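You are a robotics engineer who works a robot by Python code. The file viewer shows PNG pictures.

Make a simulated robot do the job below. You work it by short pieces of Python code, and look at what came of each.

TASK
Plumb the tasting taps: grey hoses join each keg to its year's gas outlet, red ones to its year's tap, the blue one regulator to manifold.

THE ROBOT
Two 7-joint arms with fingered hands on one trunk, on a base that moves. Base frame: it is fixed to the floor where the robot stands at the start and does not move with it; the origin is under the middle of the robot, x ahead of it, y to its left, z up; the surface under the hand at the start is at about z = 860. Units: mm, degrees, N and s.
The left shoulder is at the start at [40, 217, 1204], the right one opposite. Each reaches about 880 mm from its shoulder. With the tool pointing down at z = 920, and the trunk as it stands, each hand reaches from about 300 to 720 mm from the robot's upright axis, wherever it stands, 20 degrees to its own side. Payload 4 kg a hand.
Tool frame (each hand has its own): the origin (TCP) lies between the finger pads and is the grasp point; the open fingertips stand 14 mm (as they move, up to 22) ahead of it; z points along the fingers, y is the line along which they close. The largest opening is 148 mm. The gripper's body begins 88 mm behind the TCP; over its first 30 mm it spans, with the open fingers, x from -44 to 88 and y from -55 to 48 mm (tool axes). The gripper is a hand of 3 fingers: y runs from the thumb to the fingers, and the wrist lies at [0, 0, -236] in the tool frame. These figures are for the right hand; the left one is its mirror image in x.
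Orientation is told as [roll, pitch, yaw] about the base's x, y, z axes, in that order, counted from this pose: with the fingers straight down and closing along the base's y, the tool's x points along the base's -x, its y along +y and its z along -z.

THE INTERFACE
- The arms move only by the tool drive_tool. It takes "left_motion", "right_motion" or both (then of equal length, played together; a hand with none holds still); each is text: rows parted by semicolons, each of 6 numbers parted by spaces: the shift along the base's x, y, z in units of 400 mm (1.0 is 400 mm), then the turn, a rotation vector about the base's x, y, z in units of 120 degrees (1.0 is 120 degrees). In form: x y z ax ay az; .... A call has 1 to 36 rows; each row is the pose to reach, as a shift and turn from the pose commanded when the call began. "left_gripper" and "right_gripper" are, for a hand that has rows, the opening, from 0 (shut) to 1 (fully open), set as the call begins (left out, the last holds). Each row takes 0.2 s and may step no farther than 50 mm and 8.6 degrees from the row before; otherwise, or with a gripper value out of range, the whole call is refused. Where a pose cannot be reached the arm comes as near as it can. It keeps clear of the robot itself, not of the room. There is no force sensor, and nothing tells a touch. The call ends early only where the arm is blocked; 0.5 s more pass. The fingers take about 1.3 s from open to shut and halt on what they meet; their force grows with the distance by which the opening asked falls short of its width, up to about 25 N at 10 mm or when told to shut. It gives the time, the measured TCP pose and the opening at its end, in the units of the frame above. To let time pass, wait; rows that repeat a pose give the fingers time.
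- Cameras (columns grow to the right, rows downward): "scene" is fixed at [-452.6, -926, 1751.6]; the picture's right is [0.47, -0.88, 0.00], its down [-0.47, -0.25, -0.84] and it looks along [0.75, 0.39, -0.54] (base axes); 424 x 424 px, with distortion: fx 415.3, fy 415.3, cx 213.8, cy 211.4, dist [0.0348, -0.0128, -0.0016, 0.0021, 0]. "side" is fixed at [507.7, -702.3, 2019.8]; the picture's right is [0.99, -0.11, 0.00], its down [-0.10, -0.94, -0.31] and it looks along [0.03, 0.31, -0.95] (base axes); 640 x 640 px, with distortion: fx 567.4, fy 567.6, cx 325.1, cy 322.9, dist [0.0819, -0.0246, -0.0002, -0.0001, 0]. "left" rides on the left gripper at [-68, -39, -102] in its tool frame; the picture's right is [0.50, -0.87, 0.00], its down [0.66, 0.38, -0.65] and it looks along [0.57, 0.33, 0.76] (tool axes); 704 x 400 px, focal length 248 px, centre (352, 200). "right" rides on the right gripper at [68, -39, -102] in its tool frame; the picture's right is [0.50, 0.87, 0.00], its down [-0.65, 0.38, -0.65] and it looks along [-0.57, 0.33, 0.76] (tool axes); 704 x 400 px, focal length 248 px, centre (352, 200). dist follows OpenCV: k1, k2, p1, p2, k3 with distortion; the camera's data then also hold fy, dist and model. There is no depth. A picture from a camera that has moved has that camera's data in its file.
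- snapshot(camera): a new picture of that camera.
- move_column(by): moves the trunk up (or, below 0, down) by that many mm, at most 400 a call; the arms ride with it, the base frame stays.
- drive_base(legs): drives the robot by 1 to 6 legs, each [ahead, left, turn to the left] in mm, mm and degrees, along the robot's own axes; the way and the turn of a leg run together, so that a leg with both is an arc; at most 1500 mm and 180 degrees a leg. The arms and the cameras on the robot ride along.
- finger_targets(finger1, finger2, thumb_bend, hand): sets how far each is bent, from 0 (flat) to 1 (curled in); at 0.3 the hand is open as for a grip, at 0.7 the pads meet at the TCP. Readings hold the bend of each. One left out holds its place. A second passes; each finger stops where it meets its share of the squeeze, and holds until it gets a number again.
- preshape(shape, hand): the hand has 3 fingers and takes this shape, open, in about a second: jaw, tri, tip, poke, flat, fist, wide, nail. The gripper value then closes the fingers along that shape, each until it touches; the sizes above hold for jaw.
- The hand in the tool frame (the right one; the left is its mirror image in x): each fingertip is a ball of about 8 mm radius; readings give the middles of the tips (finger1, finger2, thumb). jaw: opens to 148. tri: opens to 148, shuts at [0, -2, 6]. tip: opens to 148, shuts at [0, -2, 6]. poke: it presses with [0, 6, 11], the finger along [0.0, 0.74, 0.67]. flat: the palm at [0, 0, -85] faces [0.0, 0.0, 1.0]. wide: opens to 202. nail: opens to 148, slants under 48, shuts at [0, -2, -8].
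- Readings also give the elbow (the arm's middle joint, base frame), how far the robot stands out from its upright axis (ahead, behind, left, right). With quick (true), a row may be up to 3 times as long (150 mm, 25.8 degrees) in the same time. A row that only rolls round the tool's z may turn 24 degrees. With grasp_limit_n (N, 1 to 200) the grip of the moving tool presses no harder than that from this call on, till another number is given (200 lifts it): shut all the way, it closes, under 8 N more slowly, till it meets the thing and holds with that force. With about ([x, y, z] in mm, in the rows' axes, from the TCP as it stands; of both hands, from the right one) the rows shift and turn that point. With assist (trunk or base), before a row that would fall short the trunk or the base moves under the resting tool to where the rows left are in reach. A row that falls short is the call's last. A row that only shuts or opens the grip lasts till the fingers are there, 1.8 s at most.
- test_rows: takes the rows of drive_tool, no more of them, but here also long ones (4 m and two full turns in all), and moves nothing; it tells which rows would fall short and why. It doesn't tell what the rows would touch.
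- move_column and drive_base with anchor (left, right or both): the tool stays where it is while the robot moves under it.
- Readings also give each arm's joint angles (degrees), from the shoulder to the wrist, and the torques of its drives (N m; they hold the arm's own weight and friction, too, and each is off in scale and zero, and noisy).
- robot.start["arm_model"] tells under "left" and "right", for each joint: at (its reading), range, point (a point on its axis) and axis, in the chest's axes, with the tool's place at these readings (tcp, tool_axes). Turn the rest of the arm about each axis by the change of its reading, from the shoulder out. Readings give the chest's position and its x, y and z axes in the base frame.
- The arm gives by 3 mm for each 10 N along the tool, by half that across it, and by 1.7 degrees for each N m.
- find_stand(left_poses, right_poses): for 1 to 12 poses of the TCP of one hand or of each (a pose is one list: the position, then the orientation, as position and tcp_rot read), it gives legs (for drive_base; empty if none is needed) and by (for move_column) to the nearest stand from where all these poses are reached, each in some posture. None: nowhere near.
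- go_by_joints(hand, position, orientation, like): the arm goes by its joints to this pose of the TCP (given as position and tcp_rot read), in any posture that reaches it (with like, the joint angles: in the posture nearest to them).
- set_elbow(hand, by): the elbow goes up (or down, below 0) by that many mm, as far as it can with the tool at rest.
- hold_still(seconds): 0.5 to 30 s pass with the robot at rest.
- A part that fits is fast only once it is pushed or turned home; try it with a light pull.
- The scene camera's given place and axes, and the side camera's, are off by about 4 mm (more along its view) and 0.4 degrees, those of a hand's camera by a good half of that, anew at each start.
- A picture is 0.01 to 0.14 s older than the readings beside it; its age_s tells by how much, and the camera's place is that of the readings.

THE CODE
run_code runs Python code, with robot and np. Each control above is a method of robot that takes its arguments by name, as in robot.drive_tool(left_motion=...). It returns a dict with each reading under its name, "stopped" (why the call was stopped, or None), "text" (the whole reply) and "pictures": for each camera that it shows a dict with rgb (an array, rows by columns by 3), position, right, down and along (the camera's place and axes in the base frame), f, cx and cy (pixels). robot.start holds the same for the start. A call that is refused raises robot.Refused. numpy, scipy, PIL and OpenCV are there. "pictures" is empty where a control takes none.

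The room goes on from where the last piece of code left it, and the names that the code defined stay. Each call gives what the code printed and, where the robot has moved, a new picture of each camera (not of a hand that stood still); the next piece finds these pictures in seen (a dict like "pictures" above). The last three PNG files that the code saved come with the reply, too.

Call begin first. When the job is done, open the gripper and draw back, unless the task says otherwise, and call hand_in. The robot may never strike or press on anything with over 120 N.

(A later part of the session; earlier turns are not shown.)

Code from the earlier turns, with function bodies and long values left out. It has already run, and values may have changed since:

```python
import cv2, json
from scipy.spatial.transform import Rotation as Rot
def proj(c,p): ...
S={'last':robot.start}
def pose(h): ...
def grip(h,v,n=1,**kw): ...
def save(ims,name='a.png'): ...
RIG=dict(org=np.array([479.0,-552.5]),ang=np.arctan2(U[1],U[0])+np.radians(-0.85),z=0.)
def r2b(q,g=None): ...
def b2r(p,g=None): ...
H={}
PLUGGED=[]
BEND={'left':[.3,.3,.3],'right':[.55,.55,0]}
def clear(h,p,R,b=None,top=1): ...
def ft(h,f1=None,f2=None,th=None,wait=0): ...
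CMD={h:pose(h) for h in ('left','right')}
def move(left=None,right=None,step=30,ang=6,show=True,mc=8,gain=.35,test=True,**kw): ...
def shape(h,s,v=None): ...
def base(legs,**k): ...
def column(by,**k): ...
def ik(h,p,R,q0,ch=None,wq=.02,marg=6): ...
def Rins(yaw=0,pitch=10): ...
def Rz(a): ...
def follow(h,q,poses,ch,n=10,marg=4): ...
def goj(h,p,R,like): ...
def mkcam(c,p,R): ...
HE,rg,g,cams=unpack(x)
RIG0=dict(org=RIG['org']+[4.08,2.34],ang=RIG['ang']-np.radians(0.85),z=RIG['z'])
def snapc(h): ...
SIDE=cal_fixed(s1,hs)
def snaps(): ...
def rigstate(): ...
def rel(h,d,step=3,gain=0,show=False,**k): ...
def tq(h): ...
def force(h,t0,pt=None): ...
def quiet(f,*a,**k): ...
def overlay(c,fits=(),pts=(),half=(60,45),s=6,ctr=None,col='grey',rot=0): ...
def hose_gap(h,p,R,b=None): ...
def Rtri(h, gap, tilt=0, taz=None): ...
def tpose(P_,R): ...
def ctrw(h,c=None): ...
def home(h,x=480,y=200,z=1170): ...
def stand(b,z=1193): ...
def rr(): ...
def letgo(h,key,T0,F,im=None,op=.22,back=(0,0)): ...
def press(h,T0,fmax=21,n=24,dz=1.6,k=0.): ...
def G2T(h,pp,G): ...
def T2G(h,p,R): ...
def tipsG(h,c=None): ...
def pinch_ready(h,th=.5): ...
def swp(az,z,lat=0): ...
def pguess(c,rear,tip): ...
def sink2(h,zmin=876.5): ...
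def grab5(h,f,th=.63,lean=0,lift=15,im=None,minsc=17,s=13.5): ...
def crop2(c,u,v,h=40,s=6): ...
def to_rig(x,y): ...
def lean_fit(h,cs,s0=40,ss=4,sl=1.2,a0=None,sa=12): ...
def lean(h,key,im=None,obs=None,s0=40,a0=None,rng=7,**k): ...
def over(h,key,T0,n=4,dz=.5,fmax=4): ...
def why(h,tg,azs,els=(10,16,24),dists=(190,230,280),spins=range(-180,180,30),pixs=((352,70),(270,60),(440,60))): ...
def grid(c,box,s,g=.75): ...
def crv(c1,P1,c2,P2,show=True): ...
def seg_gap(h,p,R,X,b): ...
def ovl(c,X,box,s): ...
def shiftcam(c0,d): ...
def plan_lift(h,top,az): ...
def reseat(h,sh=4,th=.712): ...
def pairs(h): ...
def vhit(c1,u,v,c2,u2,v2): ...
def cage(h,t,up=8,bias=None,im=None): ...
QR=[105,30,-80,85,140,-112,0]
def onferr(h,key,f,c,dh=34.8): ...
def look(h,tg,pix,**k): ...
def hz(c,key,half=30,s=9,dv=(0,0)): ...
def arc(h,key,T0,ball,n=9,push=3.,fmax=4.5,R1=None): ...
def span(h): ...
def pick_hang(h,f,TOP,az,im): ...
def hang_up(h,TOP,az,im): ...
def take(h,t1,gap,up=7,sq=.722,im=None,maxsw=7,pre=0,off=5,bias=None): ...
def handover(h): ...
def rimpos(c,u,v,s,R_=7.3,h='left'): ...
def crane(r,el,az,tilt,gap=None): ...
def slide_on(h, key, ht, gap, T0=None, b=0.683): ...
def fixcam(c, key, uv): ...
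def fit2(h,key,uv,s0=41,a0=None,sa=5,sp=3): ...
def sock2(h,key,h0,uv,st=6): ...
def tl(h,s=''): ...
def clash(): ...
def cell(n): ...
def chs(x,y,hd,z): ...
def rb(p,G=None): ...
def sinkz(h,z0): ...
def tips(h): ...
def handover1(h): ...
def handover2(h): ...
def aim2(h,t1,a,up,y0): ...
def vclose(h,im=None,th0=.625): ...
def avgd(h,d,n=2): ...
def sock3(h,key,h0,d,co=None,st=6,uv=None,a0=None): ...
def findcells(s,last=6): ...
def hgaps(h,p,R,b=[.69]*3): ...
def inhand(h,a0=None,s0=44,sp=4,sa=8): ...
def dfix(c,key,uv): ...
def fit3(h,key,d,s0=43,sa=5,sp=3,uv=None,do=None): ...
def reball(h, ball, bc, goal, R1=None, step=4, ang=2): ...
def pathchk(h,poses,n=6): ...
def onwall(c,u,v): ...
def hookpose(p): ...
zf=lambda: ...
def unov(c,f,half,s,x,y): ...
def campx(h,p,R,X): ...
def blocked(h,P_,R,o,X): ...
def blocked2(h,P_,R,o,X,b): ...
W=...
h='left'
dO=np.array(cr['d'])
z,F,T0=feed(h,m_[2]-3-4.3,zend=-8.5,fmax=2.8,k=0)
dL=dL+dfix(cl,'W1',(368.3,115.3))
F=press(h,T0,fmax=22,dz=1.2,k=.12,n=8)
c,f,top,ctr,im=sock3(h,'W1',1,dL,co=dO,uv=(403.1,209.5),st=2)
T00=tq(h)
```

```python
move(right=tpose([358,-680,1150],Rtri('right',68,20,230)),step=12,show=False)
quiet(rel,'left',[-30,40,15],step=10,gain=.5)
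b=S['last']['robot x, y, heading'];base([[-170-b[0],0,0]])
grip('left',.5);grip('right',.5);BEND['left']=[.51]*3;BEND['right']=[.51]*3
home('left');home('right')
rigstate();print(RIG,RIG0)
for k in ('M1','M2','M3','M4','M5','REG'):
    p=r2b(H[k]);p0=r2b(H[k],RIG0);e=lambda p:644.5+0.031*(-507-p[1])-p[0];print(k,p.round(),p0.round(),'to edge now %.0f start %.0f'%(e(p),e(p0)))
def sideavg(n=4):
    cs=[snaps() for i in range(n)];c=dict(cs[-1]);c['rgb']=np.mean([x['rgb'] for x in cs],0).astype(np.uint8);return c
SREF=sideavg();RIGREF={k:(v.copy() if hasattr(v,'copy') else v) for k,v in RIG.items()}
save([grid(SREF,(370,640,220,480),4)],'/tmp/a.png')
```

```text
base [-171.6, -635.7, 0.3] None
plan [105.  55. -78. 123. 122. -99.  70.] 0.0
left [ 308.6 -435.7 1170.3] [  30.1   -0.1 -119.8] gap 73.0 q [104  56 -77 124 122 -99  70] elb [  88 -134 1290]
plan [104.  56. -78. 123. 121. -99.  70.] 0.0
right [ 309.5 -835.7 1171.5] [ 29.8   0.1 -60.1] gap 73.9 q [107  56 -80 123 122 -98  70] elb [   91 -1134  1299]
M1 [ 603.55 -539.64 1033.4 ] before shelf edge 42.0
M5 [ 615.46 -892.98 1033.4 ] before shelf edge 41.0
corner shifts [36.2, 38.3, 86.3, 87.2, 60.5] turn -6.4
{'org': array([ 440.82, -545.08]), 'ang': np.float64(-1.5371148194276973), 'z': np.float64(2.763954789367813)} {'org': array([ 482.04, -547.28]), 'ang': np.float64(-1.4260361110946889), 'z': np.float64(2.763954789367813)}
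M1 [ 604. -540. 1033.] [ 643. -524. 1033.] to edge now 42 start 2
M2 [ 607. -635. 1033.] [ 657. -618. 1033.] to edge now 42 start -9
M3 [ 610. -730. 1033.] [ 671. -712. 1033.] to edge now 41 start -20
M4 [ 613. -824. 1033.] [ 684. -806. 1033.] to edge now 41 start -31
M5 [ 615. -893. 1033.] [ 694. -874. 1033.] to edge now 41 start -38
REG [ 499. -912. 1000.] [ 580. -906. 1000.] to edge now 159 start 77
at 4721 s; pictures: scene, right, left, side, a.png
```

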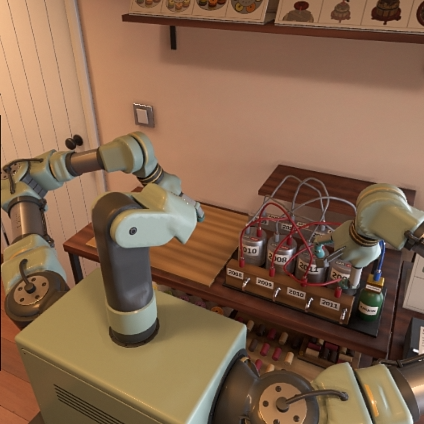

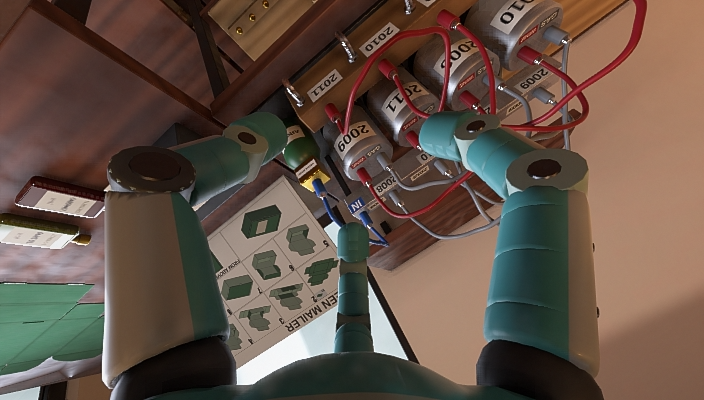

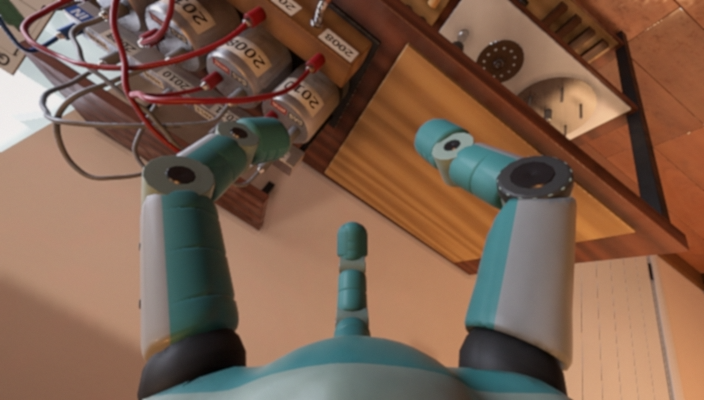

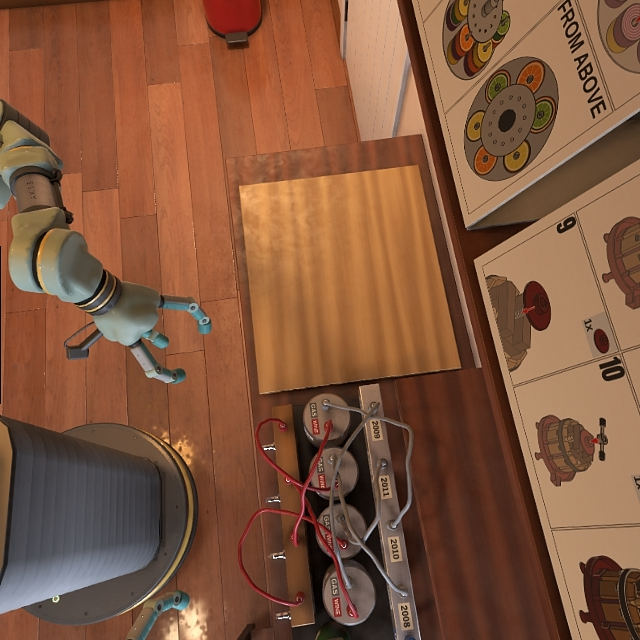

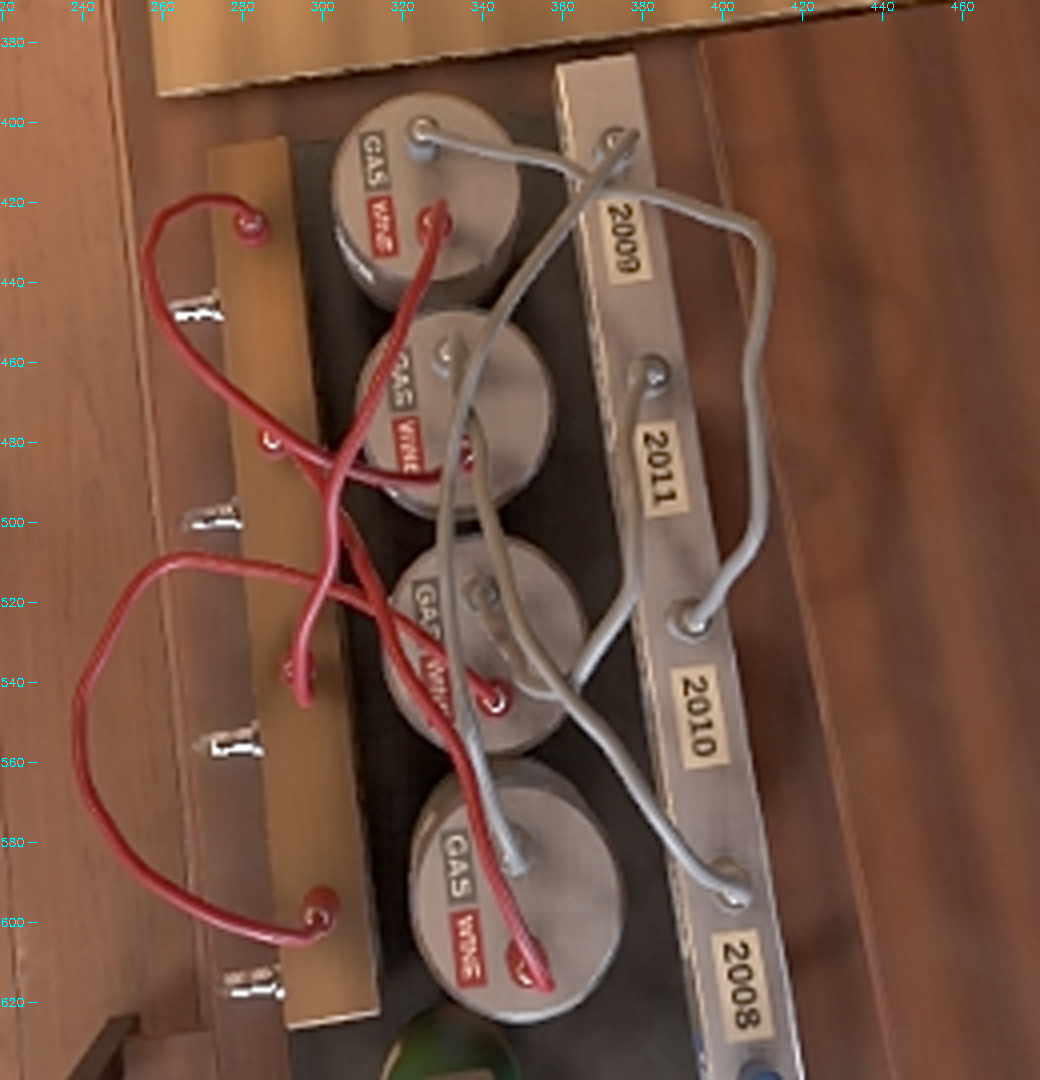

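```python
from scipy.ndimage import map_coordinates, gaussian_filter
from scipy.optimize import minimize
def patch(u0,u1,n0,n1,z): 
    U,N=np.meshgrid(np.arange(u0,u1,1.5),np.arange(n0,n1,1.5));return np.c_[U.ravel(),N.ravel(),np.full(U.size,z)]
zk=H['G1'][2];zt=H['T1'][2];zm=H['M1'][2]
PAT=[patch(-34,34,46,72,zk),patch(251,319,46,72,zk),patch(-52,-30,-26,22,zt),patch(315,337,-26,24,zt)]
def samp(c,Q,g):
    uv=proj(c,r2b(Q,g));im=c.setdefault('blur',gaussian_filter(c['rgb'].astype(float),(.6,.6,0)));x=np.stack([map_coordinates(im[...,k],uv.T[::-1],order=1) for k in range(3)],1);x=x-x.mean(0);return x/np.linalg.norm(x)
SREF.pop('blur',None);TPL=[samp(SREF,Q,RIGREF) for Q in PAT]
def track(c,g0,rng=8,use=(0,1,2,3)):
    c=dict(c);c.pop('blur',None);ctr=np.array([142,60,0.])
    def mk(x):
        g=dict(org=g0['org'].copy(),ang=g0['ang']+np.radians(x[2]),z=g0['z']);g['org']=g['org']+(r2b(ctr,g0)-r2b(ctr,g))[:2]+x[:2];return g
    ncc=lambda x:[float((samp(c,PAT[i],mk(x))*TPL[i]).sum()) for i in use]
    X=[np.array([a_,b_,t_]) for a_ in np.arange(-rng,rng+1,2.5) for b_ in np.arange(-5,6,2.5) for t_ in (-2,-1,0,1,2)]
    x=max(X,key=lambda x:sum(ncc(x)));s=minimize(lambda x:-sum(ncc(x)),x,method='Nelder-Mead',options=dict(initial_simplex=x+np.vstack([np.zeros(3),np.diag([1,1,.3])]),xatol=.03,fatol=1e-4))
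    print('  track',s.x.round(1),np.round(ncc(s.x),2));return mk(s.x)
c0=mkcam(dict(robot.start['pictures']['side']),*SIDE)
g=track(c0,RIG0);print(g,RIG0)
RIGS=g
def shifts(g): print('corner shifts',[round(float(np.linalg.norm(r2b(q,g)-r2b(q,RIGS))),1) for q in ([-52,-28,0],[-52,190,0],[405,-28,0],[405,190,0],[176,81,0])],'turn',round(np.degrees(g['ang']-RIGS['ang']),1),'edge',[round(644.5+0.031*(-507-p[1])-p[0]) for p in [r2b(H['M%d'%i],g) for i in range(1,6)]])
shifts(RIG)
def showpat(c,g):
    x=grid(c,(370,640,220,480),3)
    for Q in PAT:
        for uv in proj(c,r2b(Q[::9],g)): cv2.circle(x,(int((uv[0]-220+.5)*3),int((uv[1]-370+.5)*3)),1,(0,255,0),-1)
    return x
save([showpat(c0,g),showpat(SREF,RIGREF)],'/tmp/a.png')
```

```text
track [-2.1 -1.2  0.5] [0.84 0.88 0.74 0.98]
{'org': array([ 478.81, -549.13]), 'ang': np.float64(-1.4176991737599285), 'z': np.float64(2.763954789367813)} {'org': array([ 482.04, -547.28]), 'ang': np.float64(-1.4260361110946889), 'z': np.float64(2.763954789367813)}
corner shifts [33.1, 34.7, 86.5, 87.1, 58.5] turn -6.8 edge [42, 42, 41, 41, 41]
at 4721 s; pictures: a.png
```

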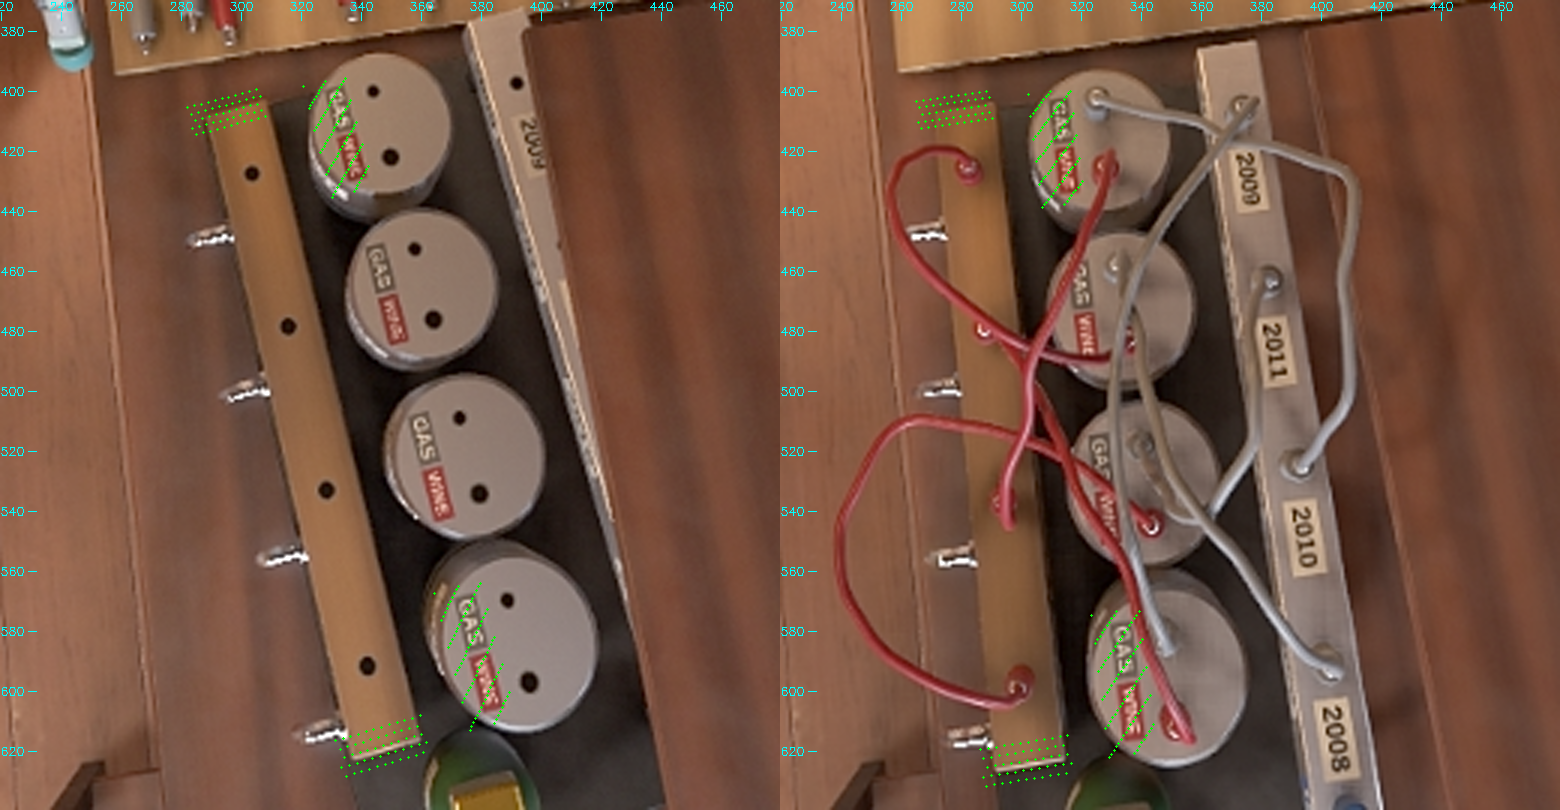

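```python
def pushpose(u,d,z=918,pit=25,roll=0,g=None):
    g=g or RIG;yaw=np.degrees(g['ang'])+90;R=Rins(yaw,pit)@Rz(roll);p=r2b([u,-19-9-d,0],g);p[2]=z;return tpose(p,R)
print(S['last']['robot x, y, heading'],S['last']['chest position'])
for pit in (20,30):
  for roll in range(-180,180,30):
    tg=pushpose(178,0,pit=pit,roll=roll);s=''
    for bx,by,cz in ((-200,-600,1150),(-280,-560,1150)):
        ch=stand((bx,by),cz);best=None
        for q0 in (QR,S['last']['right_joint angles'],[30,20,-30,120,0,-20,0],[40,30,-60,110,30,-50,60]):
            q,e=ik('right',*tg,q0,ch)
            if best is None or e<best[1]-.05: best=(q,e)
        s+=' %s %.1f'%(np.round(best[0]).astype(int),best[1])
    print(pit,roll,clear('right',*tg,b=[.7]*3,top=3),round(hose_gap('right',*tg,b=[.7]*3)),(tg[1]@HE['right'][0]).round(),s)
```

```text
[-171.5, -635.7, 0.2] [-164.6, -638.5, 1224.1]
20 -180 [(-0.4, 'bar', 'f2_2'), (6.1, 'spout', 'f2_1'), (18.6, 'plugT3', 'f2_2')] 33 [-111.   62.   -3.]  [ 45  30 -60 117  20 -92  92] 0.0 [ 46  29 -52 100  19 -73  78] 0.0
20 -150 [(-5.5, 'spout', 'f2_1'), (-1.4, 'bar', 'f1_2'), (19.5, 'plugT3', 'f1_2')] 33 [-98.  74.  33.]  [ 36  25 -47 117  18 -90 109] 0.0 [ 37  20 -34 100  18 -72  90] 0.0
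20 -120 [(-1.7, 'bar', 'f1_2'), (-1.4, 'spout', 'f2_1'), (15.0, 'plugT3', 'f1_2')] 28 [-84.  65.  69.]  [ 28  16 -35 117  15 -87 124] 0.1 [ 30 -17  11 100  15 -68  61] 0.0
20 -90 [(-1.4, 'bar', 'f1_2'), (2.1, 'spout', 'f3_1'), (14.3, 'plugT3', 'f1_2')] 29 [-74.  38.  96.]  [  81   34 -108  117  151   96  -14] 0.1 [ 43  27 -46 100  19 -73 162] 0.0
20 -60 [(-0.4, 'bar', 'f3_2'), (6.1, 'spout', 'f1_1'), (18.6, 'plugT3', 'f1_2')] 10 [-68.  -1. 107.]  [ 103   20 -141  117   34  -94  -76] 0.0 [ 102   23 -141  100   23  -71  -87] 0.0
20 -30 [(-5.5, 'spout', 'f1_1'), (-1.4, 'bar', 'f3_2'), (19.5, 'plugT3', 'f3_2')] 7 [-70. -39.  98.]  [ 101   21 -139  117   34  -94  -48] 0.0 [  97   28 -132  100   23  -72  -66] 0.0
20 0 [(-1.7, 'bar', 'f3_2'), (-1.4, 'spout', 'f1_1'), (15.0, 'plugT3', 'f3_2')] 28 [-79. -68.  72.]  [  95   27 -128  117   32  -95  -29] 0.0 [  94   30 -126  100   23  -72  -42] 0.0
20 30 [(-1.4, 'bar', 'f3_2'), (2.1, 'spout', 'f2_1'), (14.3, 'plugT3', 'f3_2')] 33 [-91. -80.  36.]  [  87   31 -118  117   30  -96   -8] 0.0 [  86   34 -114  100   22  -72  -22] 0.0
20 60 [(-0.4, 'bar', 'f3_2'), (6.1, 'spout', 'f3_1'), (18.6, 'plugT3', 'f3_2')] 33 [-105.  -71.   -0.]  [  80   34 -107  117   29  -96   13] 0.0 [  79   36 -103  100   22  -73   -1] 0.0
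20 90 [(-5.5, 'spout', 'f3_1'), (-1.4, 'bar', 'f2_2'), (19.5, 'plugT3', 'f2_2')] 33 [-116.  -44.  -27.]  [ 72  35 -97 117  27 -96  34] 0.0 [ 72  36 -92 100  21 -73  21] 0.0
20 120 [(-1.7, 'bar', 'f2_2'), (-1.4, 'spout', 'f3_1'), (15.0, 'plugT3', 'f2_2')] 28 [-121.   -6.  -38.]  [ 64  35 -86 117  25 -95  56] 0.0 [ 64  36 -80 100  21 -73  42] 0.0
20 150 [(-1.4, 'bar', 'f2_2'), (2.1, 'spout', 'f1_1'), (14.3, 'plugT3', 'f2_2')] 33 [-119.   33.  -29.]  [ 55  34 -75 117  23 -94  76] 0.0 [ 56  34 -67 100  20 -73  61] 0.0
30 -180 [(-1.0, 'bar', 'f2_2'), (7.0, 'spout', 'f2_1'), (16.7, 'plugT3', 'f2_2')] 14 [-109.   62.   16.]  [  52   31  -61  116   39 -101   95] 0.0 [ 55  31 -57  99  37 -81  79] 0.0
30 -150 [(-3.8, 'spout', 'f2_1'), (-2.5, 'bar', 'f1_2'), (17.8, 'plugT3', 'f1_2')] 14 [-91.  74.  49.]  [  44   26  -49  116   36 -102  115] 0.0 [ 49  27 -47  99  35 -84 102] 0.0
30 -120 [(-3.0, 'bar', 'f1_2'), (-1.2, 'spout', 'f2_1'), (11.7, 'plugT3', 'f1_2')] 14 [-71.  65.  82.]  [  39   22  -42  116   34 -103  138] 0.1 [ 60  33 -66  99  38 -79 145] 0.0
30 -90 [(-2.5, 'bar', 'f1_2'), (3.7, 'spout', 'f3_1'), (10.8, 'plugT3', 'f1_2')] 14 [-56.  38. 107.]  [  38   21  -41  116   34 -103  166] 0.0 [ 52  29 -53  99  36 -82 166] 0.0
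30 -60 [(-1.0, 'bar', 'f3_2'), (7.0, 'spout', 'f1_1'), (16.7, 'plugT3', 'f1_2')] 6 [-49.   0. 117.]  [ 102   26 -130  116   42  -83  -96] 0.0 [ 102   27 -132   99   36  -61 -108] 0.0
30 -30 [(-3.8, 'spout', 'f1_1'), (-2.5, 'bar', 'f3_2'), (17.8, 'plugT3', 'f3_2')] -4 [-52. -39. 109.]  [  98   29 -124  116   42  -85  -70] 0.0 [  98   30 -124   99   37  -63  -85] 0.0
30 0 [(-3.0, 'bar', 'f3_2'), (-1.2, 'spout', 'f1_1'), (11.7, 'plugT3', 'f3_2')] 14 [-65. -68.  85.]  [  91   32 -115  116   43  -88  -47] 0.0 [  91   33 -113   99   38  -67  -63] 0.0
30 30 [(-2.5, 'bar', 'f3_2'), (3.7, 'spout', 'f2_1'), (10.8, 'plugT3', 'f3_2')] 14 [-84. -80.  52.]  [  85   34 -106  116   43  -91  -23] 0.0 [  85   35 -104   99   38  -70  -39] 0.0
30 60 [(-1.0, 'bar', 'f3_2'), (7.0, 'spout', 'f3_1'), (16.7, 'plugT3', 'f3_2')] 14 [-103.  -71.   18.]  [ 79  35 -98 116  43 -93   1] 0.0 [ 79  36 -95  99  39 -72 -15] 0.0
30 90 [(-3.8, 'spout', 'f3_1'), (-2.5, 'bar', 'f2_2'), (17.8, 'plugT3', 'f2_2')] 14 [-119.  -44.   -7.]  [ 73  35 -89 116  42 -95  25] 0.0 [ 74  36 -86  99  39 -74   9] 0.0
30 120 [(-3.0, 'bar', 'f2_2'), (-1.2, 'spout', 'f3_1'), (11.7, 'plugT3', 'f2_2')] 14 [-126.   -6.  -16.]  [ 66  35 -81 116  41 -97  49] 0.0 [ 68  35 -78  99  38 -77  33] 0.0
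30 150 [(-2.5, 'bar', 'f2_2'), (3.7, 'spout', 'f1_1'), (10.8, 'plugT3', 'f2_2')] 14 [-122.   33.   -8.]  [ 59  33 -71 116  40 -99  72] 0.0 [ 61  34 -68  99  38 -79  57] 0.0
at 4721 s; pictures: none, as the robot has not moved
```

```python
b=S['last']['robot x, y, heading'];base([[-235-b[0],-600-b[1],-b[2]]]);column(1160-S['last']['chest position'][2])
h='right';shape('right','jaw',.4);ft(h,.71,.71,.71,wait=.3);print(pairs(h),tips(h));BEND[h]=[.7]*3
for u in (170,173,176):
    for z in (918,924): print(u,z,clear(h,*pushpose(u,0,z=z,pit=20,roll=60),top=3))
W=[pushpose(200,160,z=1010,pit=40,roll=60),pushpose(174,110,z=930,pit=20,roll=60),pushpose(174,25,z=923,pit=20,roll=60)]
rr();pathchk(h,W);print(follow(h,S['last']['right_joint angles'],W+[pushpose(174,-45,z=923,pit=20,roll=60)],None))
```

```text
base [-233.4, -603.3, -0.1] None
chest [-227.1, -602.0, 1161.1] None
Traceback (most recent call last):
  File "code680", line 2, in <module>
    h='right';shape('right','jaw',.4);ft(h,.71,.71,.71,wait=.3);print(pairs(h),tips(h));BEND[h]=[.7]*3
                                      ~~^^^^^^^^^^^^^^^^^^^^^^^
  File "code16", line 54, in ft
    if wait: r=upd(robot.hold_still(seconds=wait))
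                   ~~~~~~~~~~~~~~~~^^^^^^^^^^^^^^
Refused: 0.3 is not a number from 0.5 to 30
at 4729 s; pictures: scene, right, left, side
```

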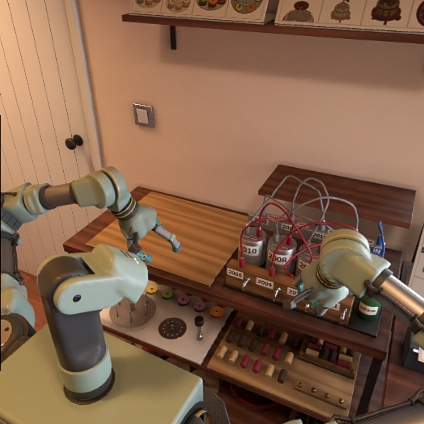

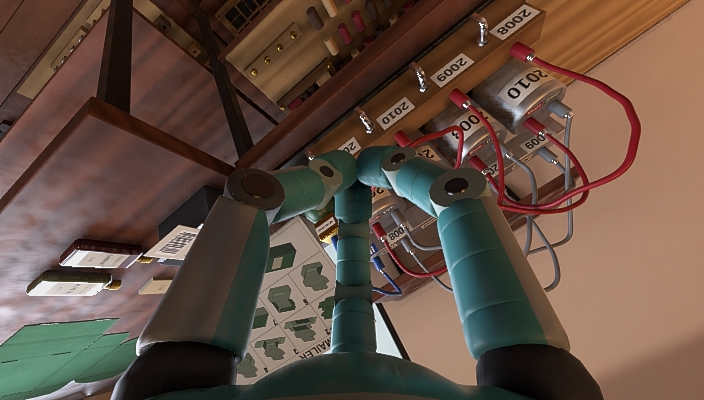

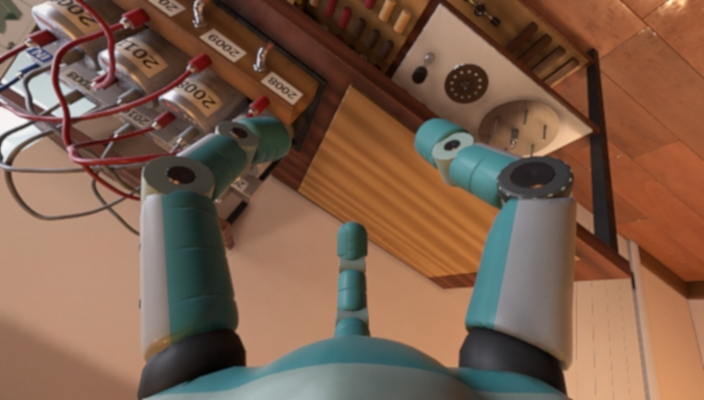

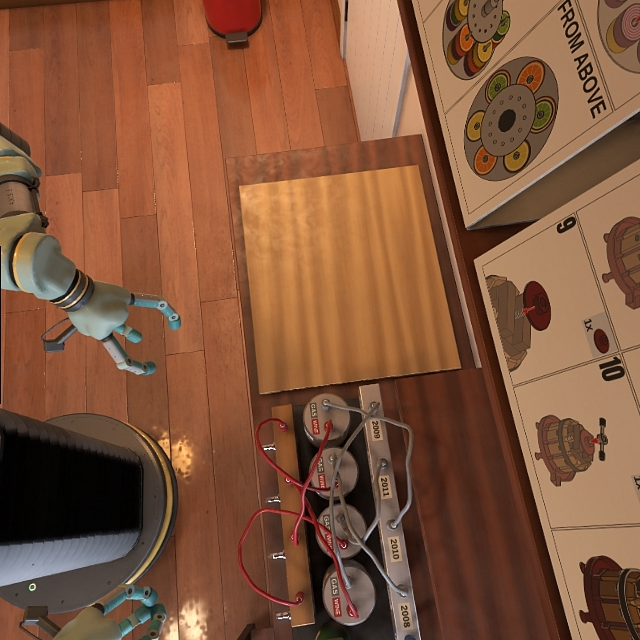

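```python
print(pairs(h),tips(h));BEND[h]=[.7]*3
for u in (170,173,176):
    for z in (918,924): print(u,z,clear(h,*pushpose(u,0,z=z,pit=20,roll=60),top=3))
W=[pushpose(200,160,z=1010,pit=40,roll=60),pushpose(174,110,z=930,pit=20,roll=60),pushpose(174,25,z=923,pit=20,roll=60)]
rr();pathchk(h,W);print(follow(h,S['last']['right_joint angles'],W+[pushpose(174,-45,z=923,pit=20,roll=60)],None),S['last']['right_elbow'])
```

```text
[16.7, 14.4, 15.1] [[7.7, 4.9, 6.2], [-9.0, 5.1, 6.0], [-0.2, -7.1, 5.4]]
170 918 [(-0.4, 'bar', 'f3_2'), (8.5, 'spout', 'f2_1'), (18.9, 'plugT3', 'f3_2')]
170 924 [(-0.4, 'bar', 'f3_2'), (12.5, 'spout', 'f2_1'), (16.4, 'plugT3', 'f3_2')]
173 918 [(-0.4, 'bar', 'f3_2'), (9.9, 'spout', 'f3_1'), (18.6, 'plugT3', 'f3_2')]
173 924 [(-0.4, 'bar', 'f3_2'), (13.9, 'spout', 'f3_1'), (15.8, 'plugT3', 'f3_2')]
176 918 [(-0.4, 'bar', 'f3_2'), (7.7, 'spout', 'f3_1'), (18.5, 'plugT3', 'f3_2')]
176 924 [(-0.4, 'bar', 'f3_2'), (11.8, 'spout', 'f3_1'), (15.4, 'plugT3', 'f3_2')]
  left [ 249. -404. 1099.] r [44.3 45.4 45.3] [104, 56, -77, 124, 122, -99, 70]
  right [ 248. -800. 1098.] r [ 9.1 10.3  7.1] [106, 56, -80, 124, 122, -98, 70]
  clear [207, 195, 183, 172, 162, 152] hose [117, 107, 99, 94, 91, 91] hands [283, 277, 270, 260, 253, 249]
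  clear [138, 125, 113, 101, 91, 83] hose [85, 82, 80, 80, 82, 87] hands [249, 249, 250, 251, 255, 259]
  clear [69, 57, 45, 33, 23, 15] hose [79, 72, 64, 57, 53, 50] hands [258, 257, 252, 247, 243, 239]
   (array([  78.46,   32.86, -106.11,  115.39,   27.91,  -95.44,   11.84]), np.float64(11.91361544883535))
(array([  81.77,   28.66, -107.62,   99.7 ,   25.25,  -79.41,    6.43]), np.float64(11.91361544883535)) [27.6, -1103.7, 1233.9]
at 4729 s; pictures: none, as the robot has not moved
```

```python
base([[-170,0,0]]);b=S['last']['robot x, y, heading']
tg=pushpose(174,90,z=935,pit=20,roll=60)
goj(h,tg[0]+[b[0]+235,0,0],tg[1],[76,34,-104,122,28,-100,14]);rr()
print(S['last']['right_elbow'])
```

```text
base [-402.8, -603.0, -0.1] None
plan [  74.   35. -102.  129.   33. -112.   16.] 0.0
right [ 155.  -723.4  937.9] [-53.3 -54.5  60.7] gap 0.0 q [  71   36  -98  130   33 -113   13] elb [  -68 -1008  1056]
  left [  80. -404. 1098.] r [44.3 45.4 45.3] [104, 56, -77, 124, 122, -99, 70]
  right [ 161. -723.  936.] r [ 9.1 10.3  7.1] [71, 36, -98, 130, 33, -113, 13]
[-68.3, -1008.0, 1055.6]
at 4734 s; pictures: scene, right, left, side
```

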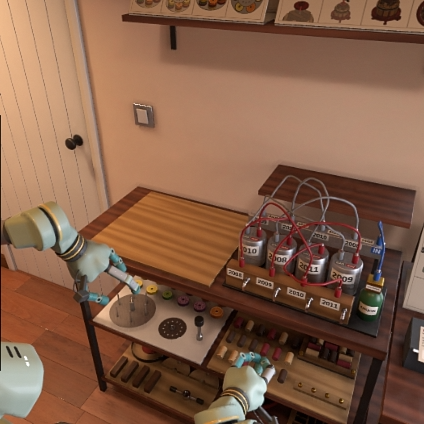

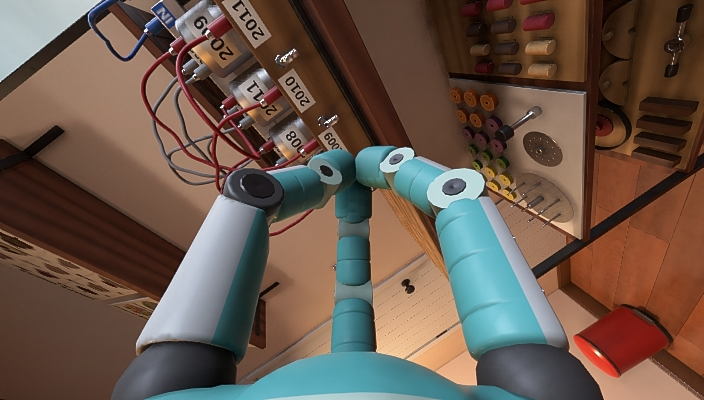

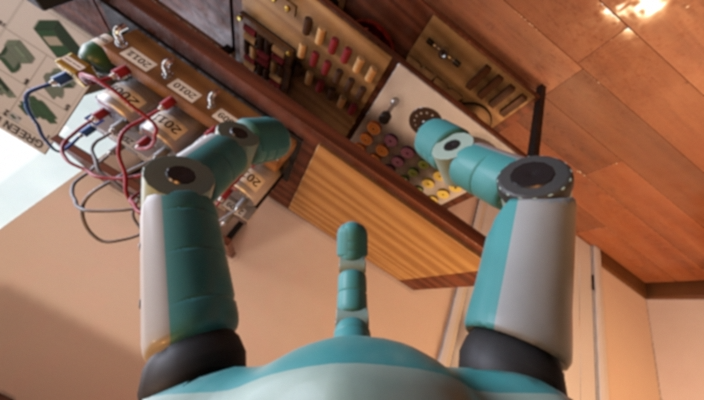

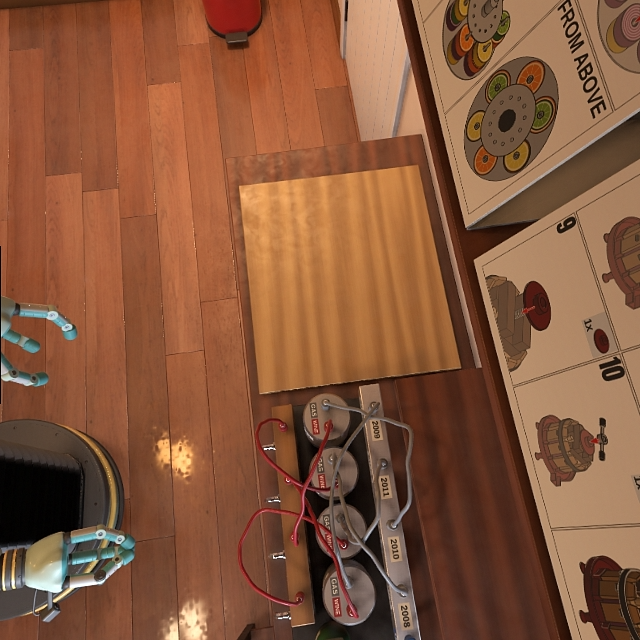

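```python
b=S['last']['robot x, y, heading'];base([[-255-b[0],-603-b[1],-b[2]]])
move(right=pushpose(173,20,z=923,pit=20,roll=60),step=10,show=False);rr();print(S['last']['right_elbow'])
s_=snaps();c=snapc(h);tw=ctrw(h)
save([grid(s_,(470,600,200,330),5),overlay(c,pts=[r2b([173,-19,920.3])],half=(90,65),s=5)],'/tmp/a.png');print(proj(s_,tw))
```

```text
base [-253.0, -597.4, 0.0] None
  OFF right [-3.74 -0.81  2.75] 0.5
  left [ 229. -404. 1099.] r [44.3 45.4 45.3] [104, 56, -77, 124, 122, -99, 70]
  right [ 395. -720.  926.] r [ 9.1 10.3  7.1] [76, 32, -101, 112, 27, -92, 6]
[98.4, -991.4, 1077.7]
[264.01 530.98]
at 4738 s; pictures: scene, right, left, side, a.png
```

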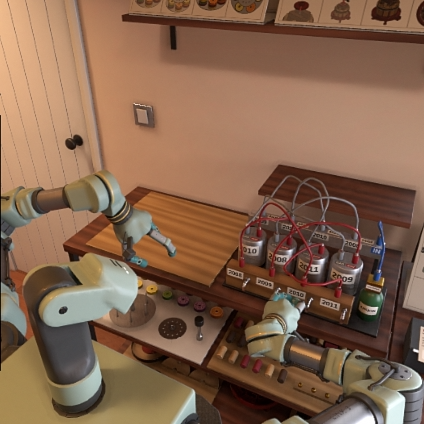

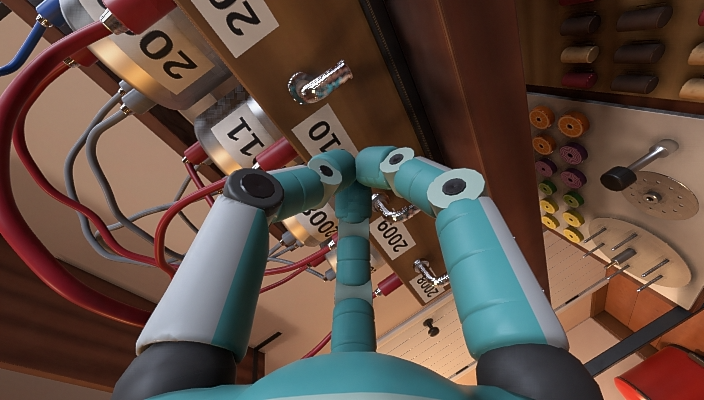

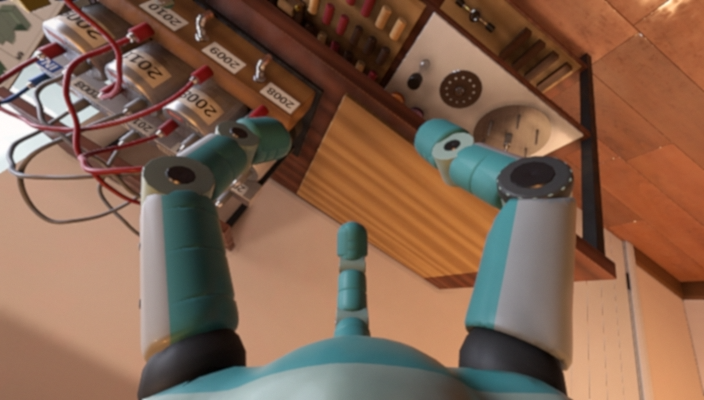

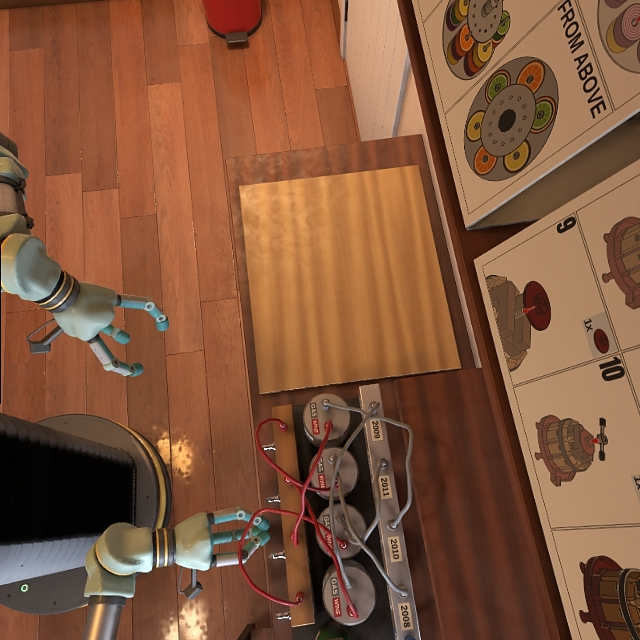

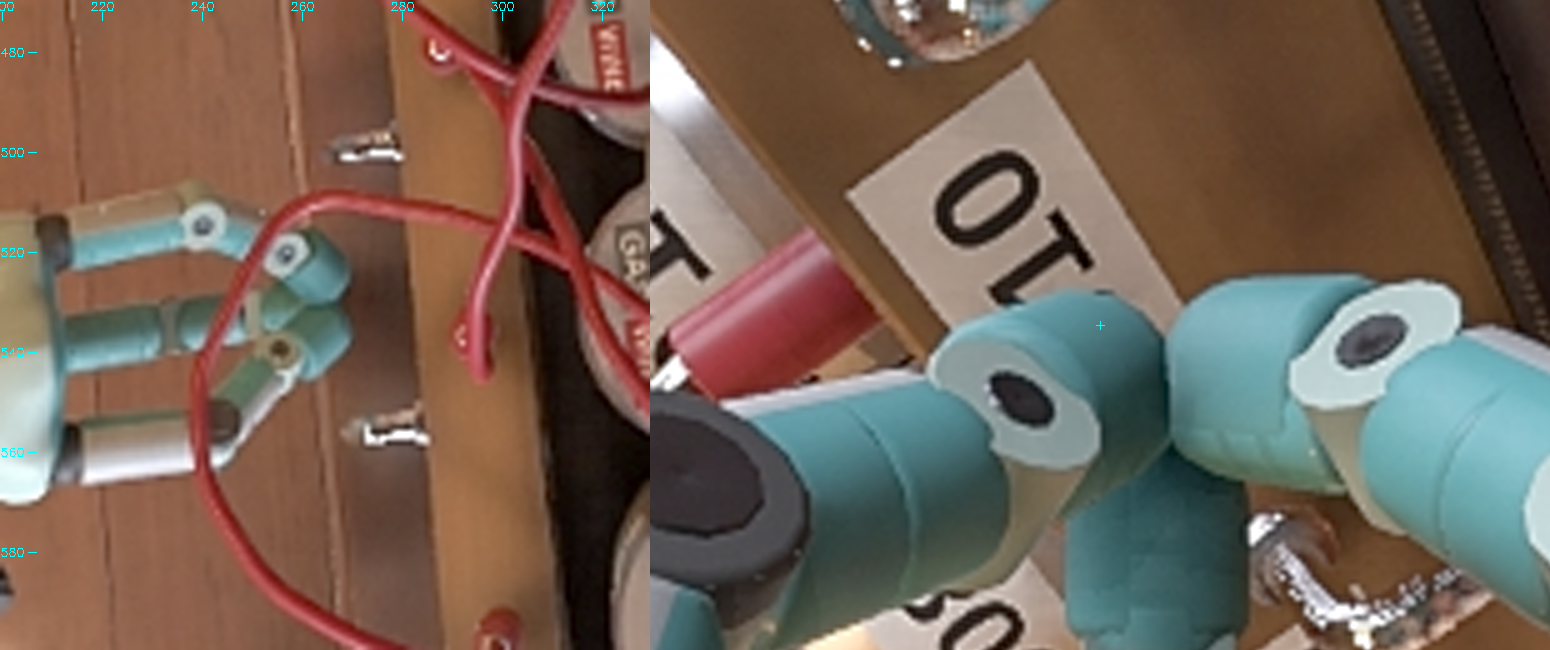

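```python
nrig=lambda:np.array([-np.sin(RIG['ang']),np.cos(RIG['ang']),0.])
print(nrig())
quiet(rel,h,nrig()*15+[0,0,-1.5],step=4);T0=tq(h)
def shove(n,dd=3,fmax=55):
    for i in range(n):
        quiet(rel,h,nrig()*dd,step=1.5);F=force(h,T0);print(b2r(ctrw(h),RIGREF).round(1),F.round(1),tips(h) if i==n-1 else '')
        if np.linalg.norm(F)>fmax: break
shove(9)
g=track(sideavg(2),RIG,rng=10);shifts(g);RIG.update(g)
```

```text
[1.   0.03 0.  ]
[172.6 -34.6 921.1] [-0.1 -0.  -0. ] 
[172.7 -31.6 919.6] [ 0.4  0.2 -0.2] 
[173.4 -27.9 920.2] [ 0.1  0.  -0.1] 
[171.1 -26.4 920.5] [-4.6  0.2  0.1] 
[172.3 -26.3 921.6] [-9.  -1.6  1.6] 
[171.8 -26.4 921.5] [-17.3  -1.3   2.2] 
[174.1 -24.4 922.4] [-20.5  -2.6   3.6] 
[173.  -23.8 921.9] [-28.4  -3.2   3.4] 
[173.3 -24.1 922.3] [-35.5  -5.6   4.6] [[8.1, 5.1, 4.9], [-5.2, 5.2, 3.7], [0.1, -5.7, 2.9]]
  track [ 0.  0. -0.] [0.99 0.99 0.87 0.99]
corner shifts [33.1, 34.7, 86.5, 87.2, 58.5] turn -6.9 edge [42, 42, 41, 41, 41]
at 4747 s; pictures: scene, right, left, side
```

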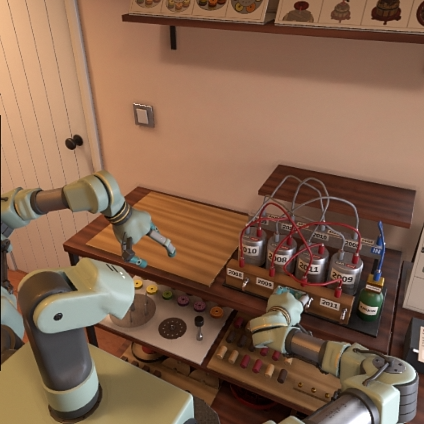

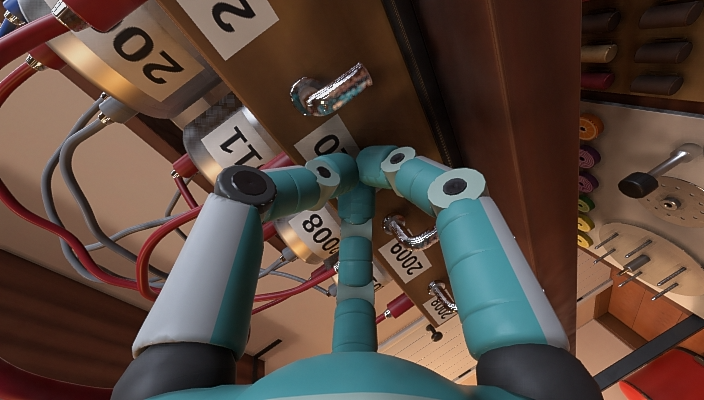

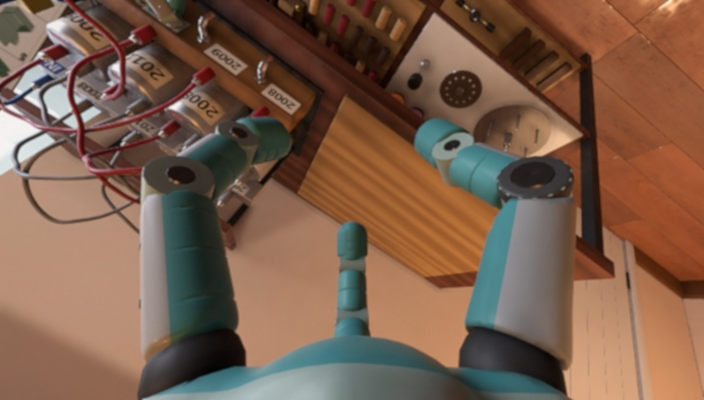

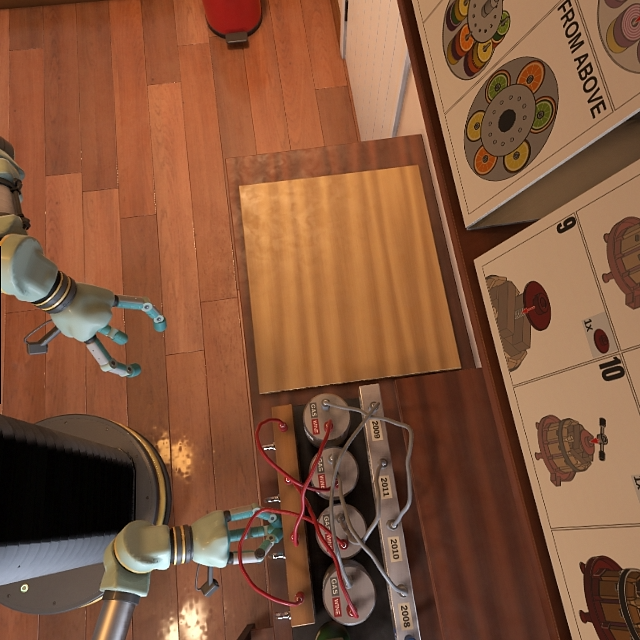

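```python
p,R=pose(h);print(CMD[h][0]-p,np.degrees(Rot.from_matrix(R@CMD[h][1].T).as_rotvec()),R[:,2],S['last']['right_joint angles'],tq(h)-T0,S['last']['right_elbow'],S['last']['chest position'],S['last']['robot x, y, heading'])
print(clear(h,p,R,top=4))
```

```text
[16.81  0.64 -2.59] [0.06 0.01 0.17] [ 0.94  0.03 -0.34] [78.0, 30.3, -102.4, 104.2, 25.7, -84.2, 3.9] [ 6.48 -0.13  4.3  -7.88 -1.66 -0.11 -0.02] [107.6, -978.5, 1084.7] [-254.2, -603.0, 1160.2] [-253.5, -597.4, 0.0]
[(-4.2, 'bar', 'f3_2'), (11.9, 'plugT3', 'f3_2'), (14.3, 'spout', 'f3_1'), (25.5, 'table', 'f1_1')]
at 4747 s; pictures: none, as the robot has not moved
```

```python
shove(6,fmax=60)
g=track(sideavg(2),RIG,rng=15);shifts(g);RIG.update(g)
```

```text
[174.1 -22.6 922.8] [-40.5  -8.1   5.9] 
[174.2 -24.9 922.3] [-46.8  -7.5   5.2] 
[173.9 -24.5 922. ] [-53.6  -9.1   6.7] 
[171.8 -18.2 920.1] [-48.   -7.2   5.2] 
[171.6 -19.7 920.9] [-57.1  -8.7   6.7] 
[172.2 -14.  921.7] [-52.9  -6.3   7.6] [[9.3, 5.8, 7.1], [-3.7, 8.3, 4.5], [-0.6, -2.0, 2.9]]
  track [ 9.6  1.6 -0.1] [0.96 0.97 0.75 0.98]
corner shifts [24.3, 25.8, 77.4, 77.9, 48.8] turn -6.9 edge [32, 32, 32, 32, 32]
at 4754 s; pictures: scene, right, side
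```

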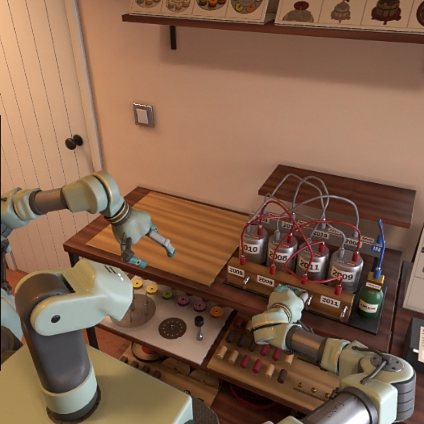

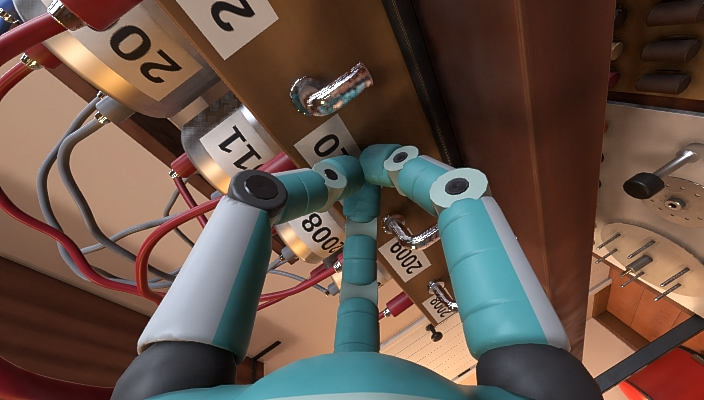

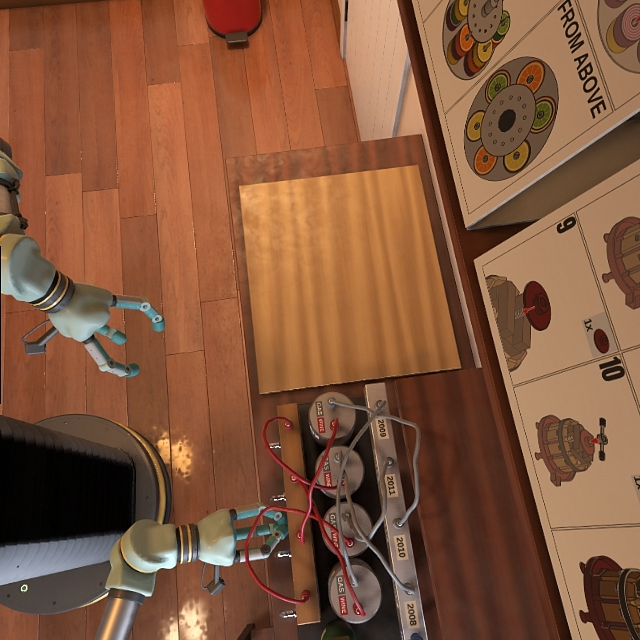

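```python
shove(4,dd=2.8,fmax=68)
for i in range(4): quiet(rel,h,-nrig()*7,step=3)
print(force(h,T0).round(1))
g=track(sideavg(2),RIG,rng=15);shifts(g);RIG.update(g)
move(right=pushpose(173,50,z=923,pit=20,roll=60),step=8,show=False,mc=None)
for u in (262,267,272): print(u,clear(h,*pushpose(u,0,z=923,pit=20,roll=60),top=3),hose_gap(h,*pushpose(u,0,z=923,pit=20,roll=60)))
```

```text
[171.7 -13.7 921.6] [-57.9  -6.9   6.1] 
[170.7  -7.9 920.4] [-49.   -3.1   4. ] 
[168.3  -6.1 919.5] [-49.4  -0.9   2.3] 
[171.1  -5.  920.7] [-57.7  -4.6   5.4] [[9.7, 7.0, 7.3], [-3.0, 9.4, 4.6], [-0.2, -1.1, 2.8]]
[ 0.2  1.3 -0.9]
  track [8.8 0.7 0. ] [0.95 0.97 0.68 0.98]
corner shifts [17.1, 19.3, 68.5, 69.1, 40.0] turn -6.9 edge [23, 23, 23, 23, 23]
  OFF right [-3.3   1.14  0.75] 0.3
262 [(-0.4, 'bar', 'f3_2'), (9.8, 'spout', 'f2_1'), (17.3, 'plugT4', 'f3_2')] 27.286694640697192
267 [(-0.4, 'bar', 'f3_2'), (13.2, 'spout', 'f2_1'), (16.5, 'plugT4', 'f3_2')] 27.695165648210676
272 [(-0.4, 'bar', 'f3_2'), (10.4, 'spout', 'f3_1'), (15.8, 'plugT4', 'f3_2')] 28.673043552033583
at 4764 s; pictures: scene, right, left, side
```

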